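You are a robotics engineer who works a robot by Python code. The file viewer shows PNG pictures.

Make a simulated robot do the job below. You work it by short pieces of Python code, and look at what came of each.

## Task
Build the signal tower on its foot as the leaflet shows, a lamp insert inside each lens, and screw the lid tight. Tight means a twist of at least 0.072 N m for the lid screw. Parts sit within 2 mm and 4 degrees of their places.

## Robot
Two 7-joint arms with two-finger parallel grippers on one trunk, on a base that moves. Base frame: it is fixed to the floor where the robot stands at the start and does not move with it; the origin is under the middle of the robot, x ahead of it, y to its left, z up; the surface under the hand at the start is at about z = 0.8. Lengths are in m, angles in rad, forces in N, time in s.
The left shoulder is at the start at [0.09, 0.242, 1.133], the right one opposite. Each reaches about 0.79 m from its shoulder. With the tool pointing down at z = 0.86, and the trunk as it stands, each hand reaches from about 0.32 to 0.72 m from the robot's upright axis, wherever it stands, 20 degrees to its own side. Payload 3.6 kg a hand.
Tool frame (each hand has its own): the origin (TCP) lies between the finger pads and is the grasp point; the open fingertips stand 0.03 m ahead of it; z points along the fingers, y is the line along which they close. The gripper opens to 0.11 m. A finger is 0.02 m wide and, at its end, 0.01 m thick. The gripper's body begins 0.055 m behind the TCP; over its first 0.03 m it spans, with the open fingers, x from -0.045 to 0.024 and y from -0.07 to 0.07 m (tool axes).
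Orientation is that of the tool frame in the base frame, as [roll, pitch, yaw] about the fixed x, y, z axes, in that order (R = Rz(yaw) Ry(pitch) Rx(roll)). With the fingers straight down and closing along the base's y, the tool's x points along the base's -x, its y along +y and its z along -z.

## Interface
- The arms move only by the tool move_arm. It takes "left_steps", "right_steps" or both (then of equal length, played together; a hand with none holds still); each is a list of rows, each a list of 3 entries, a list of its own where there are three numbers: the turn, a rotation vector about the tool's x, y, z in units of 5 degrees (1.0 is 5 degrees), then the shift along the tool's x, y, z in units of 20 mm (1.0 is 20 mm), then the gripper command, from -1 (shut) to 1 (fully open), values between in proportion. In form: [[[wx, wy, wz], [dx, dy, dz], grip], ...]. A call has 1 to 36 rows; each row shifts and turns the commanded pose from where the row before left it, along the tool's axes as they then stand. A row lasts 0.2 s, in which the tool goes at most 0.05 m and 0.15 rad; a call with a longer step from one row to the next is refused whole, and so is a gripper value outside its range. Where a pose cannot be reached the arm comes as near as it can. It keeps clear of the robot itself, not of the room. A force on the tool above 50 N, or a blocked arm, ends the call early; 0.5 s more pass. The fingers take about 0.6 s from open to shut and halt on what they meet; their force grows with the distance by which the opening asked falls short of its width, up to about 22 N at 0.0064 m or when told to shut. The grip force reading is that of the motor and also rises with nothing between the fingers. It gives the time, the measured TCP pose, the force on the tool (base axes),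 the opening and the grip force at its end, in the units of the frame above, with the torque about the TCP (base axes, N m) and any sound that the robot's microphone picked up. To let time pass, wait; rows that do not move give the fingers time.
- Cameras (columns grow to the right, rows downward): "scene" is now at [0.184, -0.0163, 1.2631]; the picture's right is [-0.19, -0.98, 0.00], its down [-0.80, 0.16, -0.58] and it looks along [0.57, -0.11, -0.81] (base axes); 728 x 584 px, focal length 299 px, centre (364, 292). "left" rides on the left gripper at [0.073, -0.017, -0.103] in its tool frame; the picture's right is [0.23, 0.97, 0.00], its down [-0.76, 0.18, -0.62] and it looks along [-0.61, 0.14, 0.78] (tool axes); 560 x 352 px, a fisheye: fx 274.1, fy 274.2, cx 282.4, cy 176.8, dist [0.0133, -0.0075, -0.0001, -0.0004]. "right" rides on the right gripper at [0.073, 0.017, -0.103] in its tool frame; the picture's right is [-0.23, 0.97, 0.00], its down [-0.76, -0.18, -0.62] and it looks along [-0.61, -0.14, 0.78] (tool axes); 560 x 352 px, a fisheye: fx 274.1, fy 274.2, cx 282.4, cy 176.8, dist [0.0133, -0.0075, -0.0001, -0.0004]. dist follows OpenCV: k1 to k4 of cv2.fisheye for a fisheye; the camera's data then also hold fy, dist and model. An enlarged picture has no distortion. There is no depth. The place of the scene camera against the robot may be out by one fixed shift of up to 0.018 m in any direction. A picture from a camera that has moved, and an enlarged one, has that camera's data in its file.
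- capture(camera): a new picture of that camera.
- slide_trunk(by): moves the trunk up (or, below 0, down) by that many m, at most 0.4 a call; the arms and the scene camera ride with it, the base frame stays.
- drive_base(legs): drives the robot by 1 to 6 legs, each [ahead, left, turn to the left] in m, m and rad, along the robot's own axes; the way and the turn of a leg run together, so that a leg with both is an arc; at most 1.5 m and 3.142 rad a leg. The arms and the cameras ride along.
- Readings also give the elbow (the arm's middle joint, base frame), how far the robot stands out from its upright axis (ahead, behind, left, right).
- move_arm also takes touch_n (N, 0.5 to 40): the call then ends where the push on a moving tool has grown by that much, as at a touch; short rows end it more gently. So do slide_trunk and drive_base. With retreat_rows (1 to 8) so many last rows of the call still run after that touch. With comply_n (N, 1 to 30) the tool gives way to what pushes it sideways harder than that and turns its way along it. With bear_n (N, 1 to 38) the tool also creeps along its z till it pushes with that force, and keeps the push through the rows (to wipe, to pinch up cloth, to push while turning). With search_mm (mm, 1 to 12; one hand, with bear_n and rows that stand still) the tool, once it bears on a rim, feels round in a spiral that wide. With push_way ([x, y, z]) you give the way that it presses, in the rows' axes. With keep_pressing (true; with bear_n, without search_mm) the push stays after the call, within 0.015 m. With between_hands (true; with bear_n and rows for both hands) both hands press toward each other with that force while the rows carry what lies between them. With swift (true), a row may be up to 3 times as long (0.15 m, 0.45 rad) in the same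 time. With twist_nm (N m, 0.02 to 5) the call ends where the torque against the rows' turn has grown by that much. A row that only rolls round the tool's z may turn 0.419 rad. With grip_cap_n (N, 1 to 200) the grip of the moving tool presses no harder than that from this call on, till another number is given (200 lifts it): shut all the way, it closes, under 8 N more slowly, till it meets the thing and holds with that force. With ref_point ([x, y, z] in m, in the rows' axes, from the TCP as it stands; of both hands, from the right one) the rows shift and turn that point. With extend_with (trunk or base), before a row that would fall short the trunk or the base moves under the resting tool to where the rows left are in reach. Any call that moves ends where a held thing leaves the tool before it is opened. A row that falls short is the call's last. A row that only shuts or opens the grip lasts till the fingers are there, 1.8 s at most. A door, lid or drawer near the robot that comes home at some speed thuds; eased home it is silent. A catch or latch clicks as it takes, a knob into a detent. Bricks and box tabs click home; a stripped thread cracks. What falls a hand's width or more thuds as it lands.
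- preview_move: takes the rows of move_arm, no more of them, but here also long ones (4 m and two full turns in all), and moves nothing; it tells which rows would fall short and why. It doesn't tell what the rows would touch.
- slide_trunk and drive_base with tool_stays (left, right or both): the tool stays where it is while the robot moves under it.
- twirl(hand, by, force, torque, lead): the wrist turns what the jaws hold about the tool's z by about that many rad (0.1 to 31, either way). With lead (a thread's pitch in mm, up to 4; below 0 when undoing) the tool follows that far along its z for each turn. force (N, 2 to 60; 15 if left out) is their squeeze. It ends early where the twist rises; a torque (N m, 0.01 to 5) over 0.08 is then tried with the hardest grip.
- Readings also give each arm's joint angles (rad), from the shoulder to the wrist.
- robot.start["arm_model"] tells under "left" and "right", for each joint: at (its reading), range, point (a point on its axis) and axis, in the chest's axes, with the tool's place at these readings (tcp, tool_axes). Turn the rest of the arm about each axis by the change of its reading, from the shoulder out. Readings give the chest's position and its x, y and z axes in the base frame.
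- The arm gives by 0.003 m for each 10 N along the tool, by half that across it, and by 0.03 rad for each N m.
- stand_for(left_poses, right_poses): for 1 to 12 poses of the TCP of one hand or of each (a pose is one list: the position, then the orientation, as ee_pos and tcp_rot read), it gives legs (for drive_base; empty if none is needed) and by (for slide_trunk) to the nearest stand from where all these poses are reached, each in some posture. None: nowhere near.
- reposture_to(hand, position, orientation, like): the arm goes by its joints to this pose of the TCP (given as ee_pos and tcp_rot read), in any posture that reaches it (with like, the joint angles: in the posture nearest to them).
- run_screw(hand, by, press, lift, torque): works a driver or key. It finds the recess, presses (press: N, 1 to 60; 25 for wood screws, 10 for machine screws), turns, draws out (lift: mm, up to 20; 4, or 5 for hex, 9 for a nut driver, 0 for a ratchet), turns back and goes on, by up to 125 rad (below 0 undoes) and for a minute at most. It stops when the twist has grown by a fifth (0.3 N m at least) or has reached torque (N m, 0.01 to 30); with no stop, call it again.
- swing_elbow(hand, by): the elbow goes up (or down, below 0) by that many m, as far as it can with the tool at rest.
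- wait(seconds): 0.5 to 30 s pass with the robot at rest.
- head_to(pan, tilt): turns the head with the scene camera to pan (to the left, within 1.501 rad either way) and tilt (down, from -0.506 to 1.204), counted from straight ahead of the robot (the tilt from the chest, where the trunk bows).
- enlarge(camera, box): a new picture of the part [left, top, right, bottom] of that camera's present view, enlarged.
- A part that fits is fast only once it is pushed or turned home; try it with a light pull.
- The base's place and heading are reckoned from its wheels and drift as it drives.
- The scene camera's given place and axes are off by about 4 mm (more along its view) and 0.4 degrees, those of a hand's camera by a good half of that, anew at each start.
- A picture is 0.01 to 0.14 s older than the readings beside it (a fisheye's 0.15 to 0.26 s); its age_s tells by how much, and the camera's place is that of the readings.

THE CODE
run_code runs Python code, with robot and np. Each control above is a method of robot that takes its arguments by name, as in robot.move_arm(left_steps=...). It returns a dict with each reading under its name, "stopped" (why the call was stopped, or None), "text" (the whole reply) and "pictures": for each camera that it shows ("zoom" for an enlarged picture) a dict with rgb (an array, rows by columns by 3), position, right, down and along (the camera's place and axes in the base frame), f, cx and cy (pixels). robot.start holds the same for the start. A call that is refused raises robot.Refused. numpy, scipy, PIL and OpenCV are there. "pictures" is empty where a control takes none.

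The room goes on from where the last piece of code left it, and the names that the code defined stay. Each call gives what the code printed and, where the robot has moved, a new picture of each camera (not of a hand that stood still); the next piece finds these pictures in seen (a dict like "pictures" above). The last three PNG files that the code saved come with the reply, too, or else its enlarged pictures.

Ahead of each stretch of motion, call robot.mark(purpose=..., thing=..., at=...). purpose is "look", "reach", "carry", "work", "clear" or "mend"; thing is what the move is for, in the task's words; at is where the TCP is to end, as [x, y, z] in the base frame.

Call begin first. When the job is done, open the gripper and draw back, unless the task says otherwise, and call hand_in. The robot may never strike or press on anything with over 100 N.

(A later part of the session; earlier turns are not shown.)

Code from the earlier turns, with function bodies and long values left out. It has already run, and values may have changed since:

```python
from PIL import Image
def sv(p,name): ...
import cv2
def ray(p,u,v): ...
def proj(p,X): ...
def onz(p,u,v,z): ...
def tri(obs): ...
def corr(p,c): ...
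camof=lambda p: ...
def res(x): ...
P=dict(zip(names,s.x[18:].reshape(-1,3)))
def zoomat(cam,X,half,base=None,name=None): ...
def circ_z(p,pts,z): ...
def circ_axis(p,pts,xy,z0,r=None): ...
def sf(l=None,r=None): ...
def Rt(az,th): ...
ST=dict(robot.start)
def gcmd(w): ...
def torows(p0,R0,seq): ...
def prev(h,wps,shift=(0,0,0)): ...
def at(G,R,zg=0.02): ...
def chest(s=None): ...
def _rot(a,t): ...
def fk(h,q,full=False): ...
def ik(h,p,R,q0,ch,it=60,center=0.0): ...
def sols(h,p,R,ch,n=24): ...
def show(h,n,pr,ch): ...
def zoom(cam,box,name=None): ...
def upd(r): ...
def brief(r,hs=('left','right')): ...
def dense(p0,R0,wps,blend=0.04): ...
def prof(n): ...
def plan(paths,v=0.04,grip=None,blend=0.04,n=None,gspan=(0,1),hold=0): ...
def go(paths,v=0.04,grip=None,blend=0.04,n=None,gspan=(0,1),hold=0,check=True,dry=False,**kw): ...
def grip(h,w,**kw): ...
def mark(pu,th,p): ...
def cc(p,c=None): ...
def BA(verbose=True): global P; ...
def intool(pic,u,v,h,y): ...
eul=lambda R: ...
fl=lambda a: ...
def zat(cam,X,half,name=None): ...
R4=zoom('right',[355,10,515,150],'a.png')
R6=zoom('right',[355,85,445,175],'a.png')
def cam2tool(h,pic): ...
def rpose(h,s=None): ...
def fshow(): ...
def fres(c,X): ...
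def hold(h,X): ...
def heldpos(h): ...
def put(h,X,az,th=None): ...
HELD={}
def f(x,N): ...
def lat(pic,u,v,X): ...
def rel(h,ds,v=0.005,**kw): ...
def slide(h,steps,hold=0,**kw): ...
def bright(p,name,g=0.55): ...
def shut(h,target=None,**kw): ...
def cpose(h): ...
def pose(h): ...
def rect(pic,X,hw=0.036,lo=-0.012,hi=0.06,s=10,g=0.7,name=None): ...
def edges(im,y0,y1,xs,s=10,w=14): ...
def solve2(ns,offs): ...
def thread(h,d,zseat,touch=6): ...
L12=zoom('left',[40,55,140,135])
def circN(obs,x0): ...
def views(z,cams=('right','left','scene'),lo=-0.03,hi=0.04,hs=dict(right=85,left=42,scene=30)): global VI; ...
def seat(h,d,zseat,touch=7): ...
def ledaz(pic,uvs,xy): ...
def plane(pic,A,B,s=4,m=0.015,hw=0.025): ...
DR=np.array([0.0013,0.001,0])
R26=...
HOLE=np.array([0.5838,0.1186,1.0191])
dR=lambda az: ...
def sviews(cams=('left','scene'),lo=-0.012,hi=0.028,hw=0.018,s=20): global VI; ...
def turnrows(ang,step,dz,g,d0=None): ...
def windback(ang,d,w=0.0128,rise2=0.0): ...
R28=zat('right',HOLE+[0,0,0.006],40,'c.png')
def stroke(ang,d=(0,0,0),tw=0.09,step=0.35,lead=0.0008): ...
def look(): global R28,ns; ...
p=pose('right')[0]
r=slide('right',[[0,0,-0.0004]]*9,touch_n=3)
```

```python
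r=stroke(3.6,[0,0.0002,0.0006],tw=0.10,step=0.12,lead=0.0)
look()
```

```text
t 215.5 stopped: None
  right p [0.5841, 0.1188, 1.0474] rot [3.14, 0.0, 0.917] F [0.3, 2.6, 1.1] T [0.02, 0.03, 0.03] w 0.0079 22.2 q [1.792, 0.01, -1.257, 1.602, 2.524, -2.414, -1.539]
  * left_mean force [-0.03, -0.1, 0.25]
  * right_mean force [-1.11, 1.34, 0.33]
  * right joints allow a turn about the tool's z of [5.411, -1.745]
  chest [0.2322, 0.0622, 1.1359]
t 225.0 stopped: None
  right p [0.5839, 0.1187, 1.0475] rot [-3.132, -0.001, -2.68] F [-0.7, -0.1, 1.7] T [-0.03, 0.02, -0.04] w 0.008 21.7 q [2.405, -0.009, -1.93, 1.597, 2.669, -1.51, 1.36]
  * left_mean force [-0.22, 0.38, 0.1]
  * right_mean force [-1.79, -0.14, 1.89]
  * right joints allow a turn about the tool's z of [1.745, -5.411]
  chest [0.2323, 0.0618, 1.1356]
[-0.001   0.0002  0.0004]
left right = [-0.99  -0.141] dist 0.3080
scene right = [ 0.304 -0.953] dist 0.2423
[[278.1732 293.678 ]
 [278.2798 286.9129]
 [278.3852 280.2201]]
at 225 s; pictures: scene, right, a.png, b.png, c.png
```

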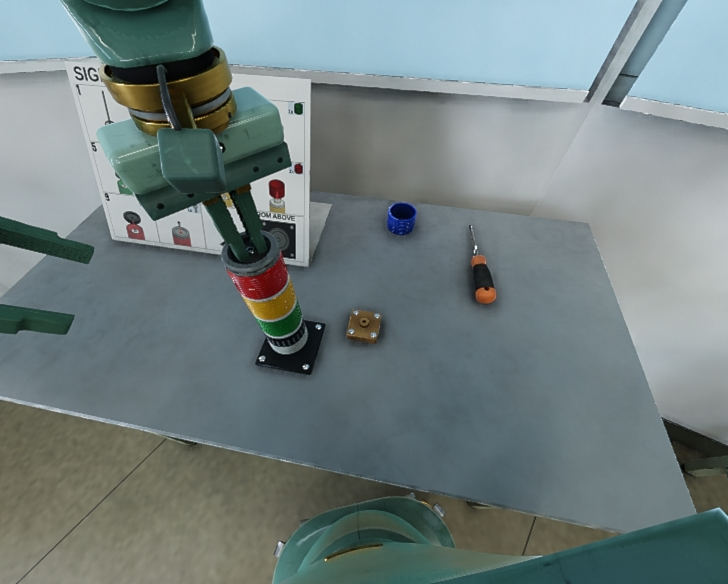

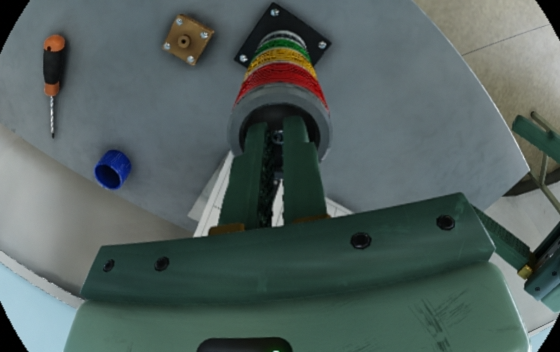

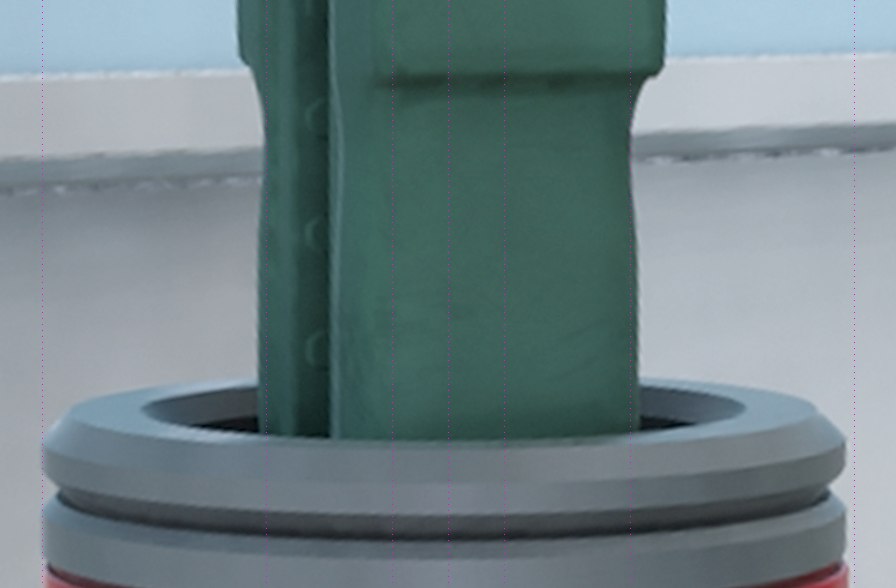

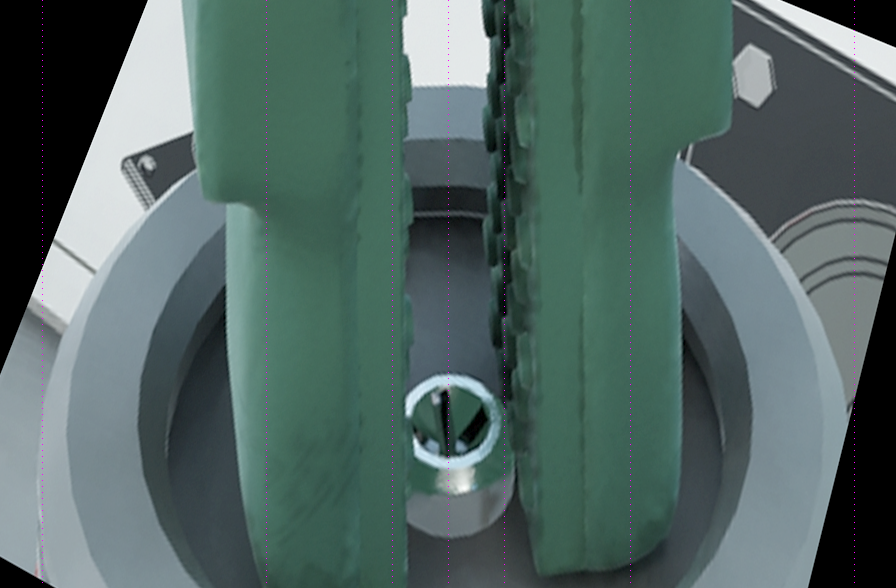

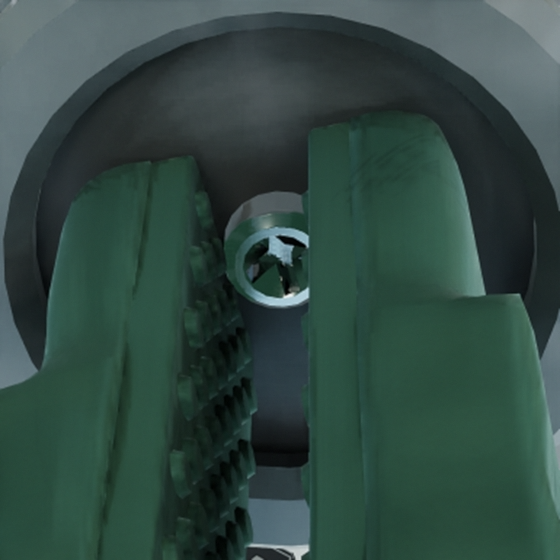

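```python
def topview(pic,X,hw=0.007,s=40,ax=None,g=0.6):
    q=cc(pic);W=int(2*hw*1000*s);a,b=np.meshgrid((np.arange(W)-W/2)/s/1000,(np.arange(W)-W/2)/s/1000)
    ex,ey=ax if ax is not None else (np.array([0,-1.,0]),np.array([-1.,0,0]))
    uv=proj(q,np.array(X)+a.reshape(-1,1)*ex+b.reshape(-1,1)*ey).reshape(W,W,2).astype(np.float32)
    return (255*(cv2.remap(pic['rgb'],uv[...,0],uv[...,1],cv2.INTER_CUBIC)/255.)**g).astype(np.uint8)
pc,Rc=cpose('right');HT=HOLE+[0,0,0.004]
a=topview(R28,pc+Rc@[0,0,0.0278],ax=(Rc[:,1],-Rc[:,0]));b=topview(VI['scene'][0],HT)
pc2,Rc2=R26['tool'];c=topview(R26,pc2+Rc2@[0.001,0,0.0228],ax=(Rc2[:,1],-Rc2[:,0]))
sv(np.hstack([a,b,c]),'a.png');print(r['text'])
```

```text
time_s: 225.0
left_ee_pos: [0.5698, 0.2999, 1.0327]
left_tcp_rot: [-3.141, 0.771, 1.679]
left_wrist_force: [0.2, 0.4, -0.1]
left_mean force: [-0.22, 0.38, 0.1]
left_wrist_torque: [0.01, -0.03, 0.0]
left_grip_width: 0.076
left_grip_force: 0.1
left_joint angles: [1.51, 1.401, -1.155, 2.164, 2.527, -1.356, -0.396]
left_elbow: [0.3297, 0.6032, 1.1222]
right_ee_pos: [0.5839, 0.1187, 1.0475]
right_tcp_rot: [-3.132, -0.001, -2.68]
right_wrist_force: [-0.7, -0.1, 1.7]
right_mean force: [-1.79, -0.14, 1.89]
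right_wrist_torque: [-0.03, 0.02, -0.04]
right_grip_width: 0.008
right_grip_force: 21.7
right_joint angles: [2.405, -0.009, -1.93, 1.597, 2.669, -1.51, 1.36]
right_elbow: [0.5074, -0.1531, 1.3097]
right joints allow a turn about the tool's z of: [1.745, -5.411]
trunk travel left (down, up): [-0.249, 0.514]
robot x, y, heading: [0.1614, 0.0572, -0.001]
stands out: [0.476, 0.321, 0.614, 0.302]
chest position: [0.2323, 0.0618, 1.1356]
chest axes: [[0.9804, -0.0004, -0.1971], [0.0003, 1.0, -0.0002], [0.1971, 0.0001, 0.9804]]
head pan, tilt: [-0.195, 0.949]
at 225 s; pictures: a.png
```

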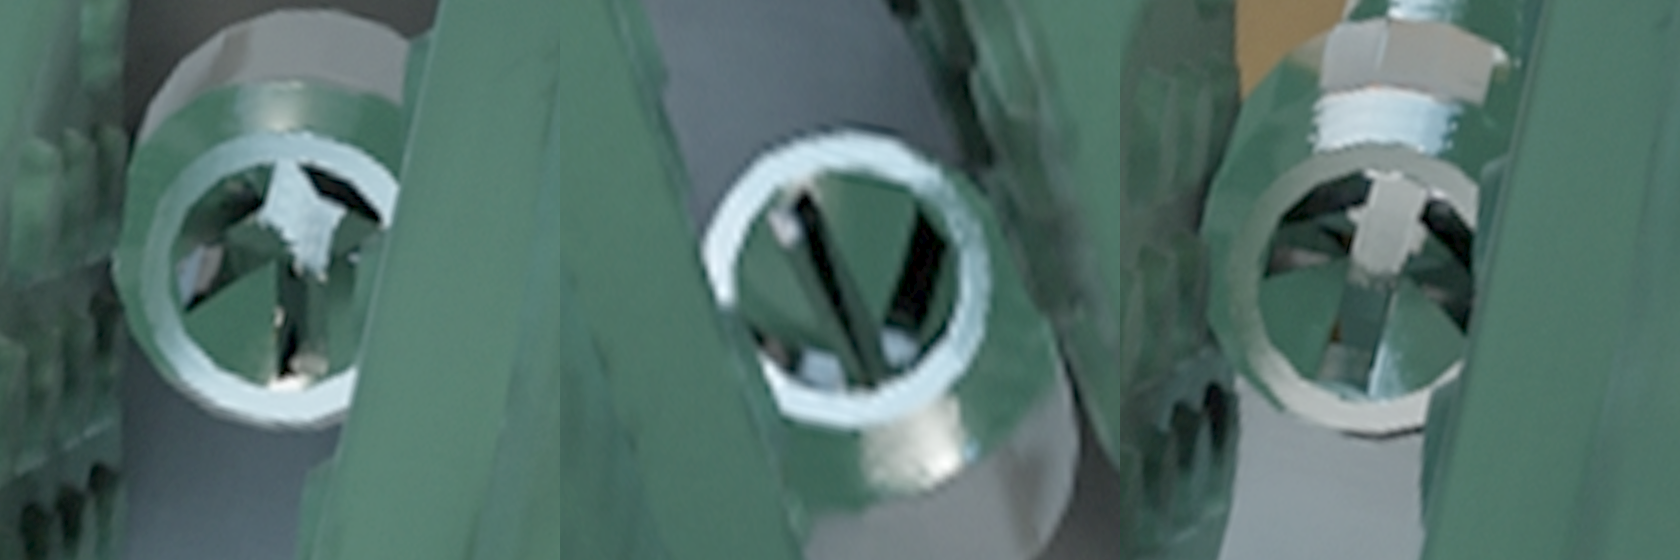

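```python
Z21=zoom('scene',[425,215,545,315]);R29=zoom('right',[0,25,120,150])
A_=np.array([0.5895,-0.2185,0.817])+DR;B_=P['tip']+DR
sv(np.vstack([plane(p,A_,B_) for p in(Z21,R29)]+[plane(p,A_-DR,B_-DR) for p in(R4,L12)]),'a.png')
e_=(B_-A_)/np.linalg.norm(B_-A_);GD=A_+0.053*e_;azD=np.degrees(np.arctan2(e_[1],e_[0]));print(GD,azD,np.degrees(np.arcsin(e_[2])),np.linalg.norm(B_-GD))
p,R=pose('right')
for be in(0,15,30,40):
    Rp=Rt(azD+180,-be);th=87-be
    w=[(p+[0,0,0.04],R),(p+[0.02,-0.15,0.03],Rt(90,0)),at(GD+[0,0,0.07],Rp),at(GD,Rp),at(GD+[0,0,0.12],Rp),at([0.62,-0.08,1.18],Rt(135,th*0.7)),at([*HOLE[:2],1.20],Rt(125,th)),at([*HOLE[:2],1.18],Rt(125,th)),at([*HOLE[:2],1.18],Rt(95,th)),at([*HOLE[:2],1.18],Rt(65,th)),at([*HOLE[:2],1.18],Rt(45,th))]
    print(be,prev('right',w)['text'])
    q=np.array(ST['right_joint angles']);f,L=dense(p,R,w,0.001)
    if be in(15,30):
        for i,s in enumerate(np.linspace(0,L,60)):
            q,e,el=ik('right',*f(s),q,chest(),it=15,center=0.5)
            if i%4==3:print('   ',f(s)[0].round(2),q.round(2),round(e,4),el.round(2))
```

```text
down = [-0.226 -0.882  0.414]
down = [-0.168 -0.729  0.664]
down = [-0.149 -0.339 -0.929]
down = [-0.034 -0.313  0.949]
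[ 0.6417 -0.2319  0.8141] -15.805684174928098 -3.164892955319733 0.1563720197395339
0 right hand would fall short: row 6, 7, 8, 9, 10 (row 6: joint 5 at its end (1 is at the shoulder); short by 0.176 m and 0.75 rad; another posture of the arm reaches the last pose; with extend_with the robot looks for a place from which the rows are in reach)
15 right hand would fall short: row 6, 7, 8, 9, 10 (row 6: joint 5 at its end (1 is at the shoulder); short by 0.134 m and 0.611 rad; another posture of the arm reaches the last pose; with extend_with the robot looks for a place from which the rows are in reach)
    [0.59 0.09 1.09] [ 2.14  0.13 -1.52  1.62  2.61 -2.02  1.53] 0.0001 [ 0.54 -0.19  1.25]
    [0.6  0.03 1.08] [ 2.13  0.32 -1.54  1.76  2.61 -2.02  1.03] 0.0001 [ 0.54 -0.25  1.24]
    [ 0.6  -0.03  1.08] [ 2.15  0.5  -1.58  1.85  2.61 -2.01  0.48] 0.0001 [ 0.52 -0.3   1.24]
    [ 0.61 -0.1   1.02] [ 2.06  0.69 -1.65  2.01  2.38 -1.97 -0.03] 0.0 [ 0.5  -0.36  1.2 ]
    [ 0.63 -0.16  0.96] [ 1.88  0.9  -1.64  2.11  2.08 -1.92 -0.59] 0.0 [ 0.47 -0.41  1.15]
    [ 0.64 -0.23  0.9 ] [ 1.6   1.11 -1.53  2.13  1.74 -1.75 -1.28] 0.0 [ 0.41 -0.45  1.11]
    [ 0.64 -0.23  0.9 ] [ 1.52  1.11 -1.47  2.12  1.71 -1.76 -1.29] 0.0 [ 0.41 -0.45  1.09]
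    [ 0.64 -0.2   1.  ] [ 1.89  1.01 -1.53  1.97  2.32 -1.99 -1.14] 0.0 [ 0.44 -0.43  1.16]
    [ 0.63 -0.15  1.09] [ 2.14  0.93 -1.69  1.67  2.8  -1.98 -1.06] 0.0559 [ 0.46 -0.41  1.16]
    [ 0.63 -0.1   1.17] [ 1.42  0.81 -0.68  1.57  2.8  -2.19 -0.42] 0.1724 [ 0.46 -0.42  1.12]
    [0.61 0.01 1.2 ] [ 1.43  0.35 -0.56  1.43  2.8  -2.08 -0.11] 0.1013 [ 0.54 -0.21  1.03]
    [0.59 0.1  1.19] [ 1.37  0.09 -0.52  1.56  2.62 -1.95  0.  ] 0.0001 [ 0.55 -0.19  1.03]
    [0.59 0.1  1.19] [ 1.3   0.25 -0.55  1.96  2.11 -1.55  0.25] 0.0 [ 0.54 -0.24  1.01]
    [0.58 0.1  1.19] [ 1.38  0.36 -0.71  2.26  1.56 -1.43  0.84] 0.0 [ 0.54 -0.27  1.04]
    [0.57 0.11 1.19] [ 1.67  0.33 -1.    2.4   1.3  -1.81  1.66] 0.0001 [ 0.55 -0.26  1.12]
30 right hand would fall short: row 6, 7, 8, 9 (row 6: joint 5 at its end (1 is at the shoulder); short by 0.103 m and 0.471 rad; another posture of the arm reaches the last pose; with extend_with the robot looks for a place from which the rows are in reach)
    [0.59 0.09 1.09] [ 2.13  0.13 -1.52  1.62  2.61 -2.02  1.52] 0.0001 [ 0.54 -0.19  1.25]
    [0.6  0.03 1.08] [ 2.13  0.32 -1.54  1.76  2.61 -2.02  1.01] 0.0001 [ 0.54 -0.25  1.24]
    [ 0.6  -0.03  1.08] [ 2.15  0.51 -1.59  1.86  2.6  -2.01  0.45] 0.0001 [ 0.52 -0.31  1.24]
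    [ 0.61 -0.1   1.02] [ 2.09  0.67 -1.69  2.06  2.32 -1.98  0.03] 0.0 [ 0.5  -0.35  1.21]
    [ 0.62 -0.16  0.96] [ 1.9   0.88 -1.69  2.23  1.92 -1.96 -0.43] 0.0 [ 0.47 -0.4   1.16]
    [ 0.63 -0.23  0.9 ] [ 1.56  1.15 -1.58  2.31  1.38 -1.72 -1.09] 0.0 [ 0.4  -0.45  1.1 ]
    [ 0.63 -0.23  0.89] [ 1.44  1.15 -1.48  2.3   1.33 -1.73 -1.13] 0.0 [ 0.4  -0.45  1.08]
    [ 0.63 -0.2   1.  ] [ 1.82  1.05 -1.45  2.18  2.05 -1.97 -1.01] 0.0 [ 0.43 -0.44  1.14]
    [ 0.63 -0.15  1.08] [ 2.15  0.86 -1.63  1.81  2.7  -2.04 -0.92] 0.0001 [ 0.46 -0.4   1.22]
    [ 0.63 -0.1   1.17] [ 1.74  0.74 -0.98  1.6   2.85 -2.26 -0.43] 0.0858 [ 0.48 -0.38  1.19]
    [0.61 0.   1.2 ] [ 1.7   0.54 -0.92  1.43  2.85 -1.98 -0.32] 0.0967 [ 0.55 -0.27  1.09]
    [0.59 0.1  1.19] [ 1.58  0.13 -0.7   1.48  2.71 -2.05  0.04] 0.0001 [ 0.56 -0.2   1.1 ]
    [0.59 0.1  1.19] [ 1.54  0.29 -0.71  1.85  2.26 -1.69  0.35] 0.0 [ 0.55 -0.25  1.09]
    [0.58 0.1  1.19] [ 1.68  0.4  -0.87  2.12  1.85 -1.53  0.91] 0.0 [ 0.55 -0.28  1.12]
    [0.57 0.11 1.19] [ 1.99  0.38 -1.14  2.23  1.66 -1.68  1.65] 0.0 [ 0.54 -0.27  1.21]
40 right hand would fall short: row 6, 7, 8, 9 (row 6: joint 5 at its end (1 is at the shoulder); short by 0.083 m and 0.401 rad; another posture of the arm reaches the last pose; with extend_with the robot looks for a place from which the rows are in reach)
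at 225 s; pictures: scene, a.png
```

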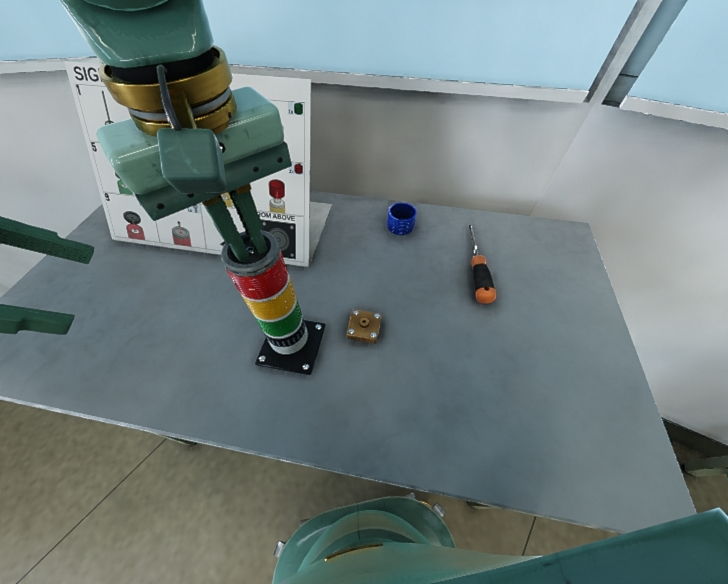

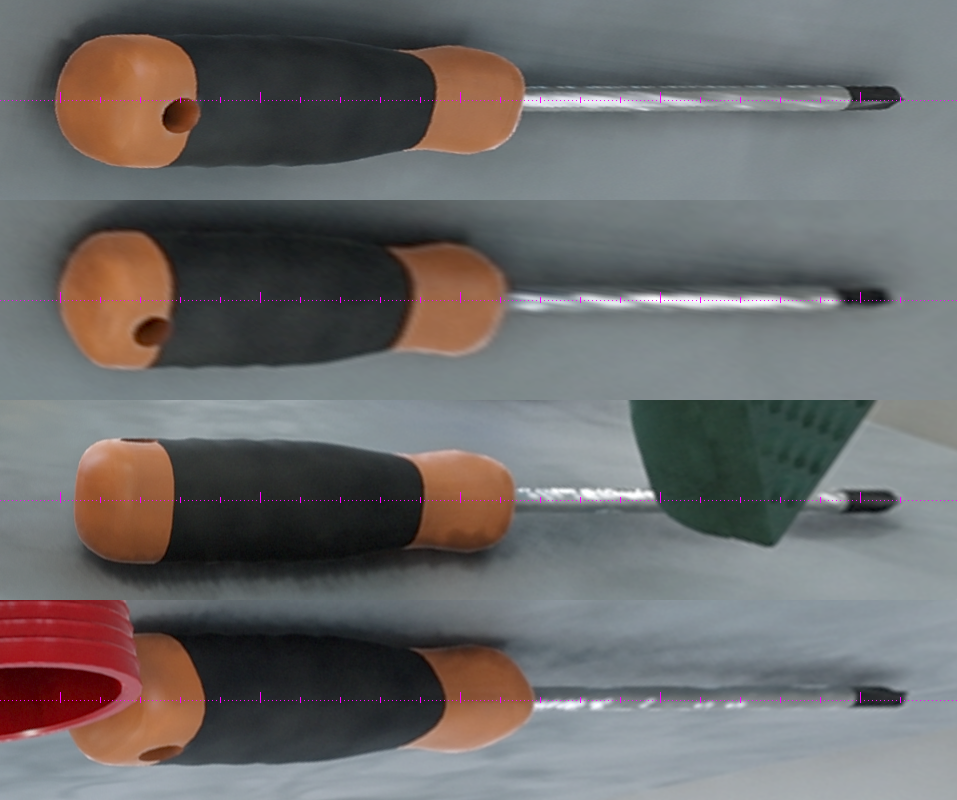

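```python
p,R=pose('right')
for up in(0,0.12):
  for be in(15,30):
    Rp=Rt(azD+180,-be);th=87-be;U=np.array([0,0,up])
    for f0 in(125,110):
        w=[(p+[0,0,0.04],R),(p+[0.02,-0.15,0.03],Rt(90,0)),at(GD+[0,0,0.07],Rp),at(GD,Rp),at(GD+[0,0,0.125]-U,Rp),at(np.array([0.62,-0.13,1.09])-U,Rt(110,th*0.6)),at(np.array([0.60,-0.02,1.2])-U,Rt(100,th)),at([*HOLE[:2],1.20]-U,Rt(f0,th))]+[at([*HOLE[:2],1.178]-U,Rt(f,th)) for f in(f0,95,75,55,40,25)]
        print(up,be,f0,prev('right',w)['text'][:150])
```

```text
0 15 125 right hand would fall short: row 6, 7 (row 6: joint 5 at its end (1 is at the shoulder); short by 0.018 m and 0.14 rad; another posture of the arm rea
0 15 110 right hand would fall short: row 6, 7 (row 6: joint 5 at its end (1 is at the shoulder); short by 0.018 m and 0.14 rad; another posture of the arm rea
0 30 125 every row is in reach
0 30 110 every row is in reach
0.12 15 125 every row is in reach
0.12 15 110 every row is in reach
0.12 30 125 every row is in reach
0.12 30 110 every row is in reach
at 225 s; pictures: scene
```

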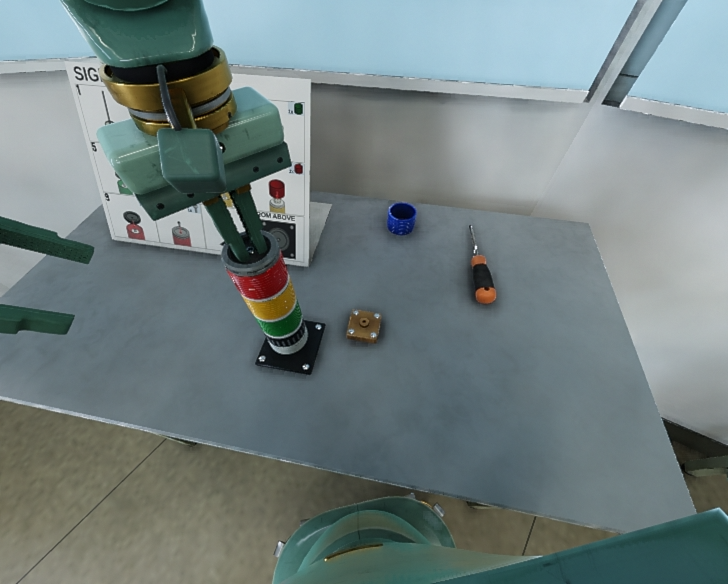

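```python
Rp=Rt(azD+180,-30);p,R=pose('right');gD=at(GD+[0,0,0.0012],Rp,0.0213)
mark('clear','lid screw',p+[0,0,0.04])
grip('right',0.0128)
mark('reach','screwdriver',gD[0])
r=go({'right':[(p+[0,0,0.045],R),(p+[0.02,-0.15,0.03],Rt(90,0)),(gD[0]+[0,0,0.09],Rp),(gD[0]+[0,0,0.035],Rp)]},v=0.035,blend=0.025,grip={'right':0.056},gspan=(0.12,0.6),hold=2)
print(pose('right')[0]-gD[0],cpose('right')[0]-gD[0])
R30=zoom('right',[200,0,380,180]);Z22=zoom('scene',[425,215,545,315],'b.png')
sv(np.vstack([plane(p,A_,B_) for p in(R30,)]),'a.png')
```

```text
t 225.6 stopped: None
  right p [0.5846, 0.1184, 1.0474] rot [-3.132, -0.002, -2.68] F [0.0, 0.6, 0.3] T [0.0, -0.04, -0.01] w 0.0126 0.0 q [2.403, -0.009, -1.93, 1.597, 2.669, -1.51, 1.36]
  * left_mean force [0.12, 0.25, 0.15]
  * right_mean force [-1.06, -0.13, 0.96]
  * right joints allow a turn about the tool's z of [1.745, -5.411]
  chest [0.2327, 0.0619, 1.1355]
t 231.5 stopped: None
  right p [0.6298, -0.2282, 0.8692] rot [-3.137, -0.522, -0.281] F [-0.7, -0.6, -0.2] T [0.0, -0.01, 0.0] w 0.0561 0.1 q [1.344, 1.141, -1.464, 2.281, 1.243, -1.689, -1.136]
  * left_mean force [-0.09, -0.38, -0.47]
  * right_mean force [-0.1, 0.14, -0.33]
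  * right joints allow a turn about the tool's z of [4.189, -1.92]
  chest [0.2324, 0.0617, 1.1357]
[-0.0013  0.0012  0.0361] [-0.0009  0.0016  0.0367]
down = [-0.276 -0.956 -0.101]
at 232 s; pictures: scene, right, b.png, a.png
```

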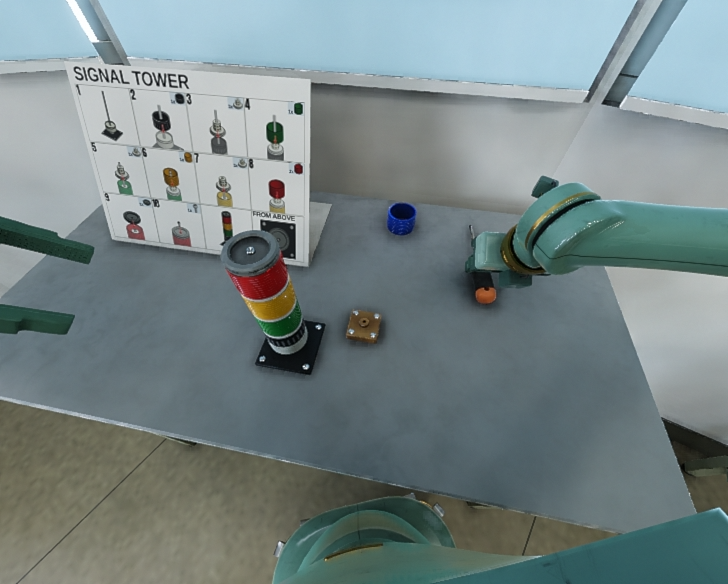

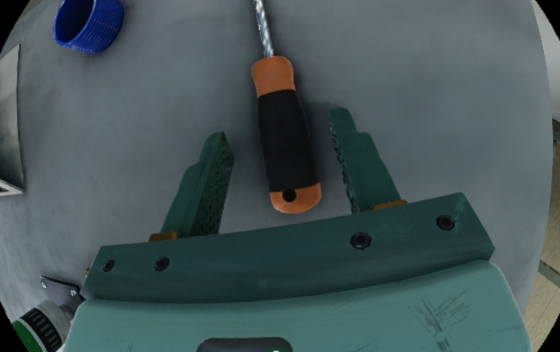

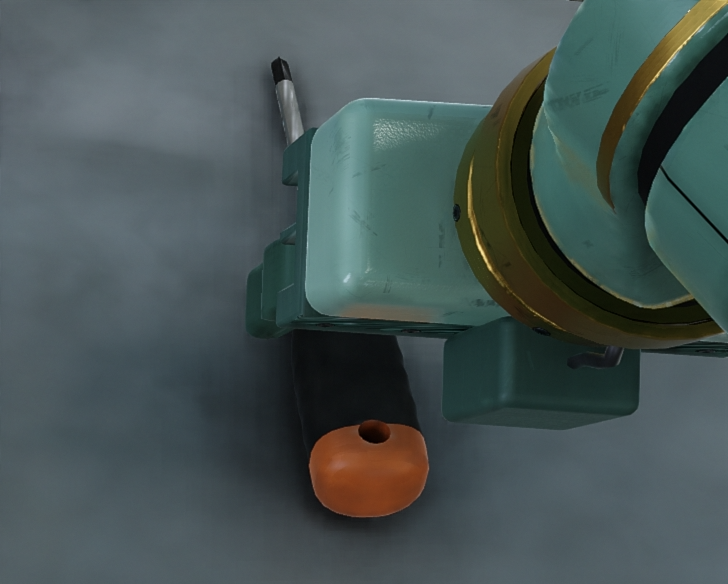

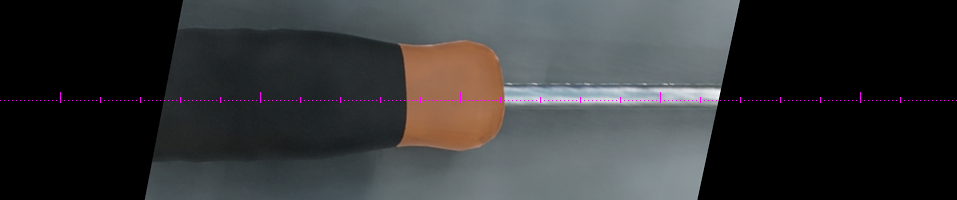

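```python
GD=A_+0.049*e_+np.array([0.0004,0.0012,0]);gD=at(GD+[0,0,0.0005],Rp,0.0213)
r=go({'right':[gD]},v=0.008,hold=1,touch_n=6)
print(pose('right')[0]-gD[0])
if not r['stopped']:
    r=shut('right');PICK=pose('right');print(PICK[0]-gD[0])
    R31=zoom('right',[160,0,400,240],'a.png')
Z23=zat('scene',HT,24,'b.png');sv(topview(Z23,HT),'c.png')
```

```text
t 233.7 stopped: None
  right p [0.6283, -0.2271, 0.8318] rot [3.138, -0.523, -0.274] F [-0.5, -0.8, -0.1] T [-0.03, -0.03, -0.02] w 0.0561 0.0 q [1.264, 1.108, -1.499, 2.229, 1.112, -1.625, -1.134]
  * right joints allow a turn about the tool's z of [5.236, -1.92]
  chest [0.2325, 0.0617, 1.1357]
[ 0.0014 -0.0007 -0.0009]
t 234.8 stopped: None
  right p [0.6279, -0.2275, 0.8319] rot [3.136, -0.529, -0.275] F [-0.5, 0.0, 0.1] T [0.03, 0.03, -0.05] w 0.0329 22.2 q [1.26, 1.112, -1.499, 2.232, 1.103, -1.625, -1.131]
  * left_mean force [-0.1, -0.36, 0.11]
  * right_mean force [-0.05, 0.29, 0.06]
  * right joints allow a turn about the tool's z of [5.236, -1.92]
  chest [0.2325, 0.0617, 1.1357]
[ 0.0007 -0.0012 -0.0014]
at 235 s; pictures: scene, right, a.png, b.png, c.png
```

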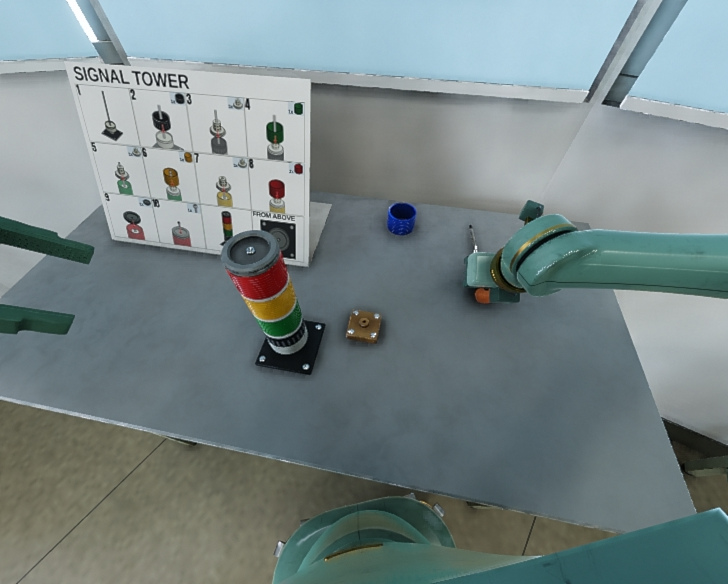

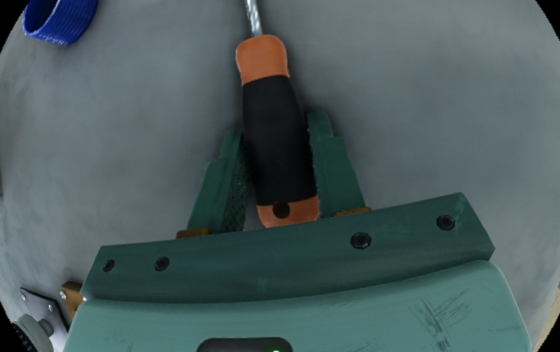

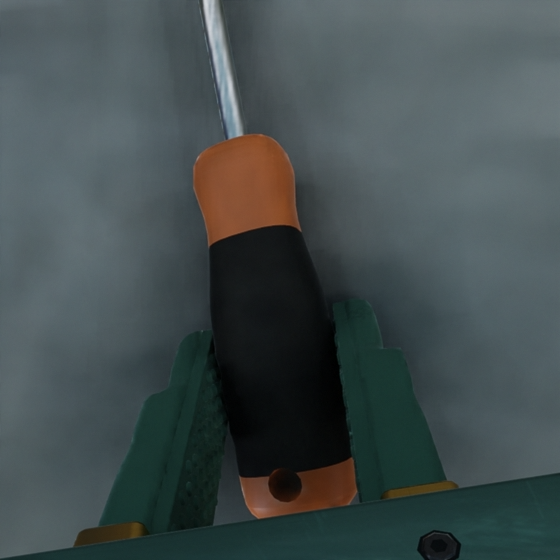

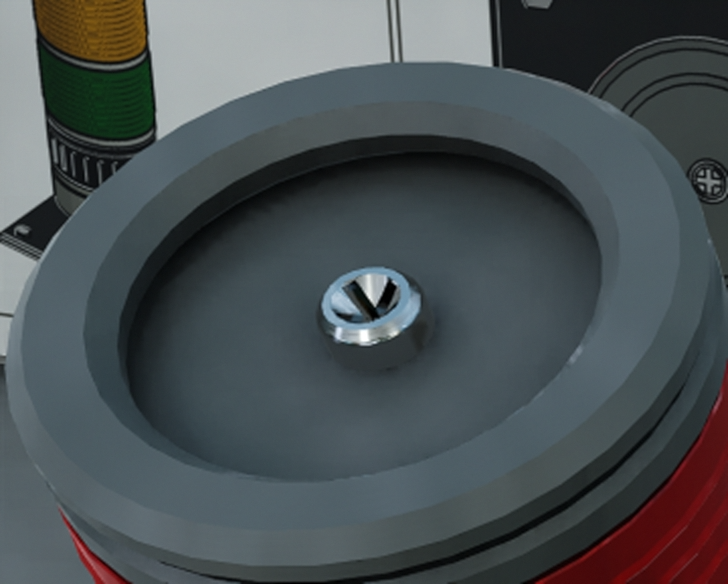

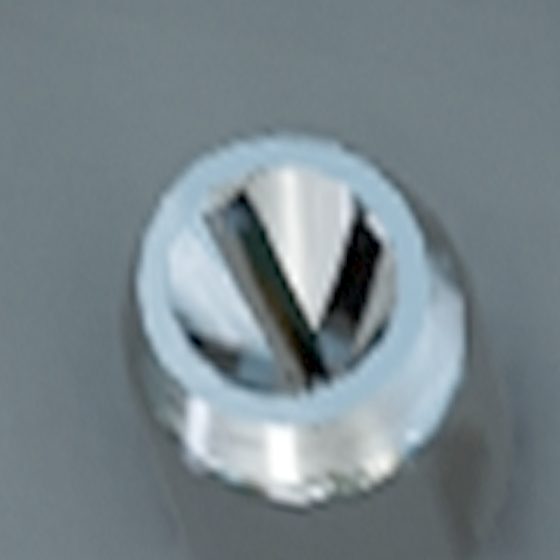

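```python
Z24=zat('scene',B_-0.01*e_,20,'a.png')
im=plane(Z24,B_-0.03*e_,B_,s=16,m=0.006,hw=0.008);im2=plane(R6,B_-DR-0.03*e_,B_-DR,s=16,m=0.006,hw=0.008)
sv((255*(np.vstack([im,im2])/255.)**0.6).astype(np.uint8),'b.png')
```

```text
down = [-0.226 -0.882  0.414]
down = [-0.149 -0.339 -0.929]
at 235 s; pictures: a.png, b.png
```

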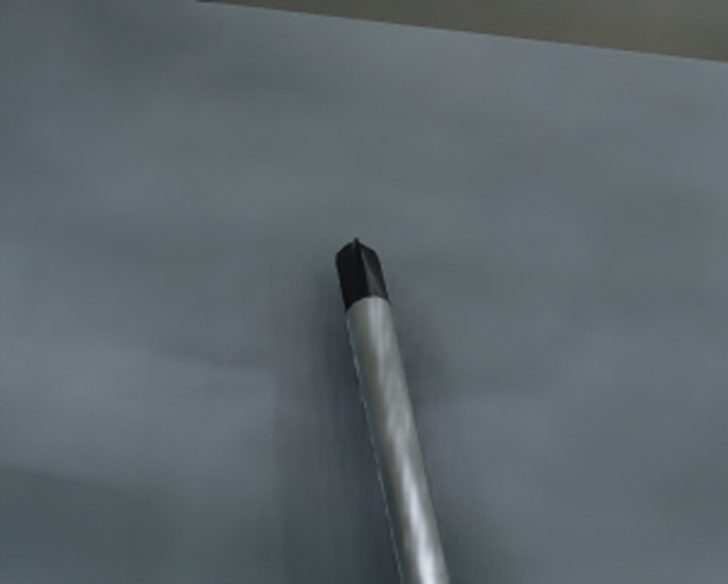

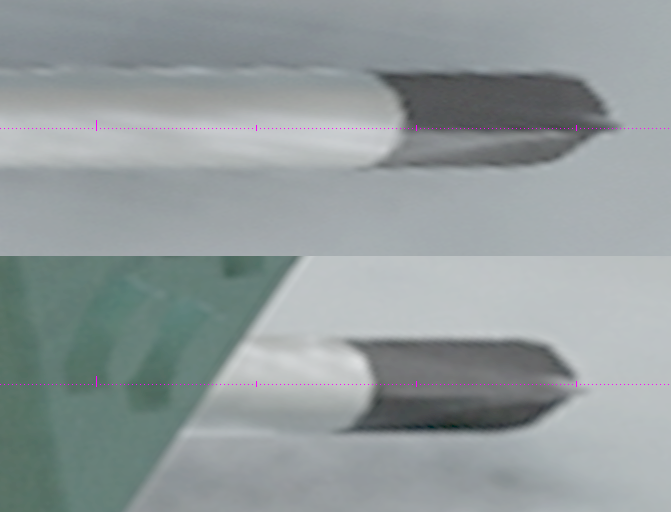

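```python
p,R=PICK;TIP=B_+[0.0002,0.0005,0];up_=(GD-TIP)/np.linalg.norm(GD-TIP)
HELD['right']=(R.T@(TIP-p),R.T@up_);print(HELD['right'])
mark('carry','screwdriver',put('right',HT,124,57)[0])
r=upd(robot.slide_trunk(by=0.12));brief(r);print(r['chest axes'])
R32=zoom('right',[160,0,400,240],'a.png')
w=[at([0.62,-0.14,1.08],Rt(118,32)),put('right',[0.61,-0.02,1.05],118,57),put('right',HT+[0.005,-0.03,0.03],123,57),put('right',HT+[0,0,0.014],124,57)]
go({'right':w},v=0.03,dry=True)
f,L=dense(*pose('right'),w)
for s in np.linspace(0,L,16):pp,RR_=f(s);print(pp+RR_@HELD['right'][0])
```

```text
(array([ 0.1331, -0.0006,  0.1086]), array([-0.8336, -0.0031, -0.5523]))
t 236.7 stopped: None
  left p [0.5708, 0.3001, 1.1526] rot [-3.137, 0.77, 1.68] F [0.1, 0.2, 0.4] T [0.01, -0.03, 0.01] w 0.076 0.0 q [1.1, 1.23, -0.785, 2.023, 2.485, -1.543, -0.293]
  right p [0.6281, -0.2282, 0.9516] rot [3.138, -0.523, -0.273] F [0.4, -0.2, -0.2] T [-0.01, 0.05, 0.0] w 0.0329 21.9 q [1.014, 1.028, -1.276, 2.093, 1.138, -1.649, -1.271]
  chest [0.1949, 0.0607, 1.2567]
[[0.9957, -0.0003, -0.0931], [0.0003, 1.0, 0.0], [0.0931, 0.0, 0.9957]]
PREVIEW 26 every row is in reach
[ 0.792  -0.2738  0.9241]
[ 0.7832 -0.2751  0.9208]
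[ 0.7715 -0.2737  0.9177]
[ 0.7571 -0.2697  0.9154]
[ 0.7405 -0.2627  0.9142]
[ 0.722  -0.2528  0.9148]
[ 0.702  -0.2399  0.9174]
[ 0.681  -0.2241  0.9226]
[ 0.6595 -0.2042  0.9316]
[ 0.6444 -0.1669  0.9525]
[ 0.6328 -0.1173  0.9832]
[ 0.621  -0.067   1.0166]
[ 0.6083 -0.0143  1.0441]
[0.6003 0.0295 1.0514]
[0.5913 0.0759 1.0526]
[0.5838 0.1186 1.0371]
at 237 s; pictures: scene, right, left, a.png
```

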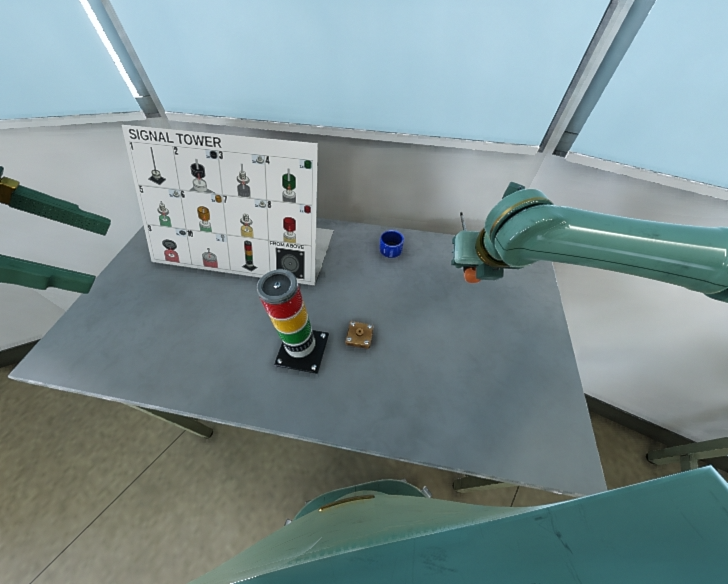

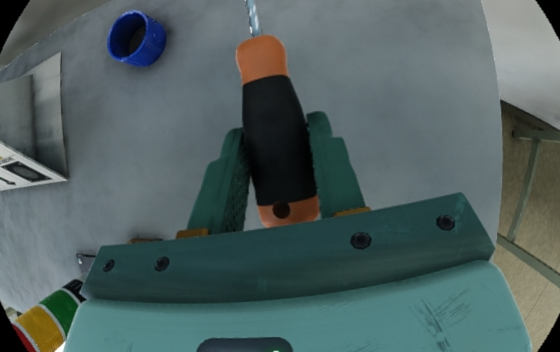

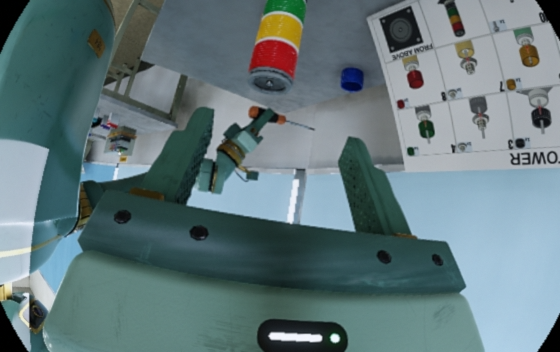

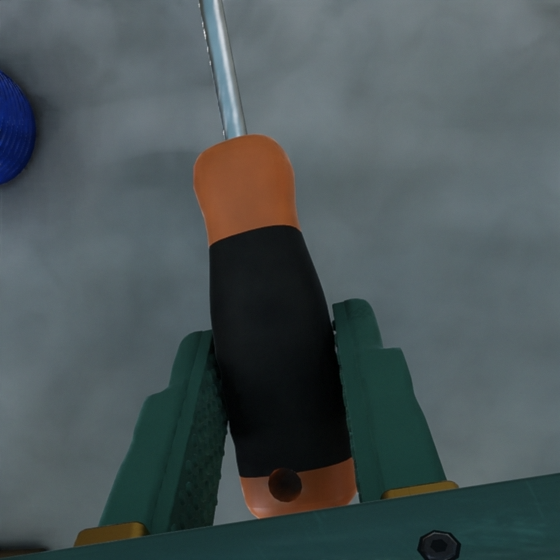

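```python
r=go({'right':w},v=0.03,hold=3)
print(heldpos('right')-HT)
def dviews():
    ns=sviews(hw=0.018,s=20,lo=-0.008,hi=0.034);ims=[]
    for c in('left','scene'):
        q=zat(c,HT+[0,0,0.07],85);im,n=rect(q,HOLE,hw=0.036,lo=-0.01,hi=0.16,s=5,name='t.png');ims.append(np.array(Image.open('t.png')))
    sv(np.hstack(ims),'c.png');Image.open('a.png').save('a.png');Image.open('b.png').save('b.png');return ns
ns=dviews()
```

```text
t 242.6 stopped: None
  right p [0.5915, 0.1032, 1.2077] rot [-3.126, 0.985, -0.969] F [0.7, 0.2, -0.3] T [-0.04, 0.0, -0.01] w 0.0329 21.5 q [1.433, 0.269, -1.016, 1.424, 2.669, -1.792, -0.419]
  * left_mean force [0.06, 0.39, 0.03]
  * right_mean force [0.18, -0.03, -0.86]
  * right joints allow a turn about the tool's z of [3.665, -3.316]
  chest [0.1946, 0.0608, 1.2568]
[0.0007 0.0001 0.014 ]
left right = [-0.99  -0.139] dist 0.3082
scene right = [ 0.255 -0.967] dist 0.2884
left right = [-0.99  -0.139] dist 0.3082
scene right = [ 0.255 -0.967] dist 0.2884
at 243 s; pictures: scene, right, c.png, a.png, b.png
```

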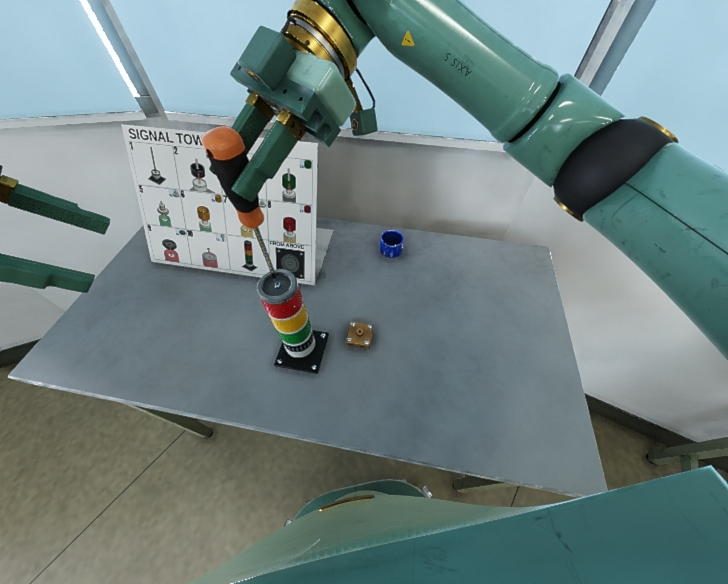

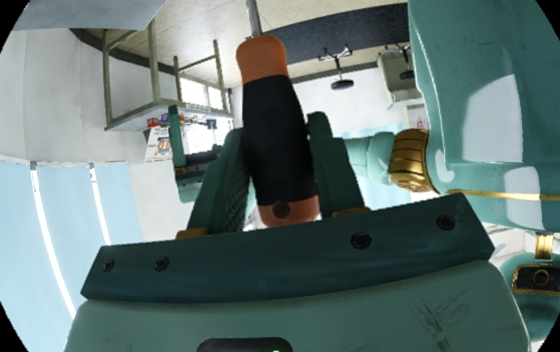

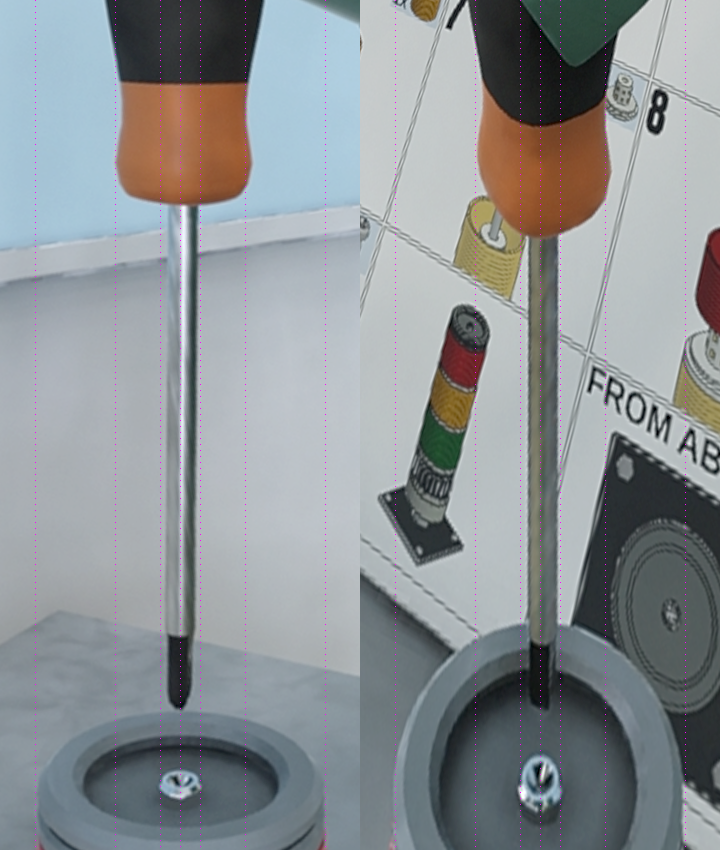

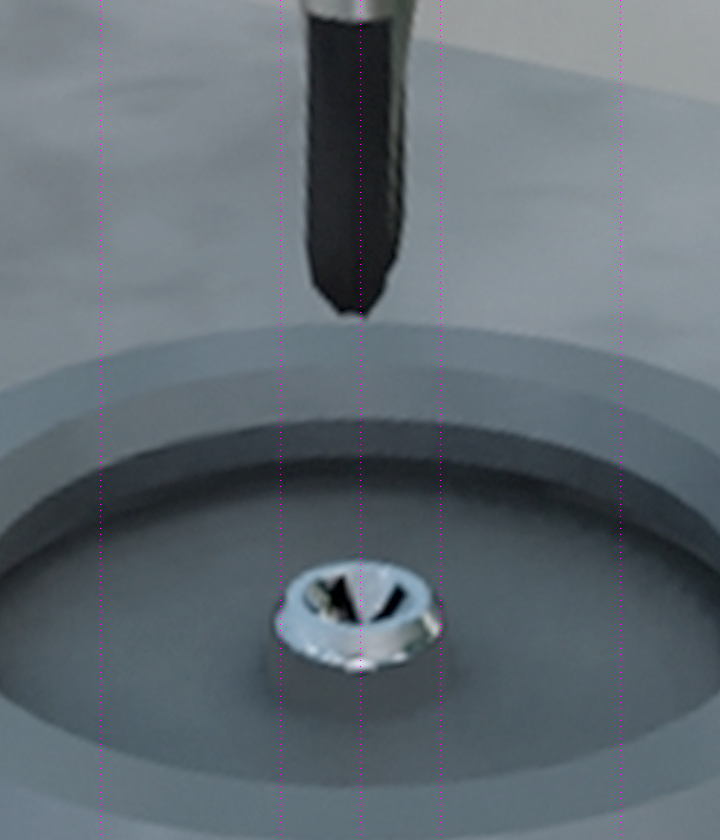

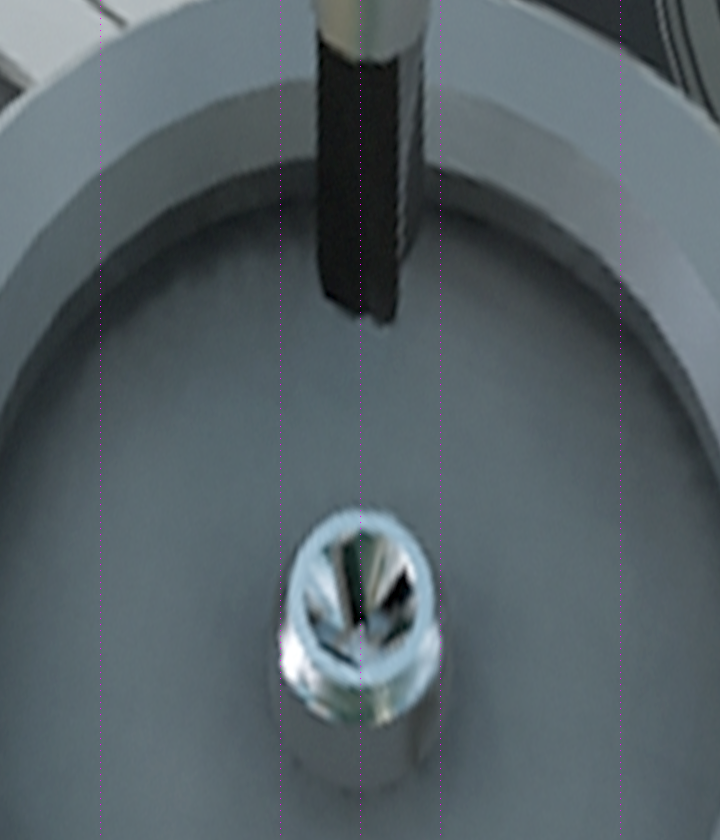

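```python
d=solve2(ns,[-0.2,0.5]);p0=pose('right')[0]
mark('work','lid screw',p0+d+[0,0,-0.017])
r=slide('right',[d*0.5+[0,0,-0.003]]*2+[[0,0,-0.0025]]*2+[[0,0,-0.0008]]*11,touch_n=6)
print(pose('right')[0]-p0)
ns=dviews()
```

```text
t 245.8 stopped: None
  right p [0.5919, 0.1043, 1.1917] rot [-3.124, 0.986, -0.966] F [0.2, 0.4, 3.0] T [0.0, 0.01, -0.02] w 0.0329 21.7 q [1.395, 0.272, -1.019, 1.435, 2.637, -1.78, -0.445]
  * right joints allow a turn about the tool's z of [3.665, -3.316]
  chest [0.1936, 0.0619, 1.2567]
[-0.0002  0.0003 -0.0168]
left right = [-0.99  -0.139] dist 0.3090
scene right = [ 0.255 -0.967] dist 0.2888
left right = [-0.99  -0.139] dist 0.3090
scene right = [ 0.255 -0.967] dist 0.2888
at 246 s; pictures: scene, right, c.png, a.png, b.png
```

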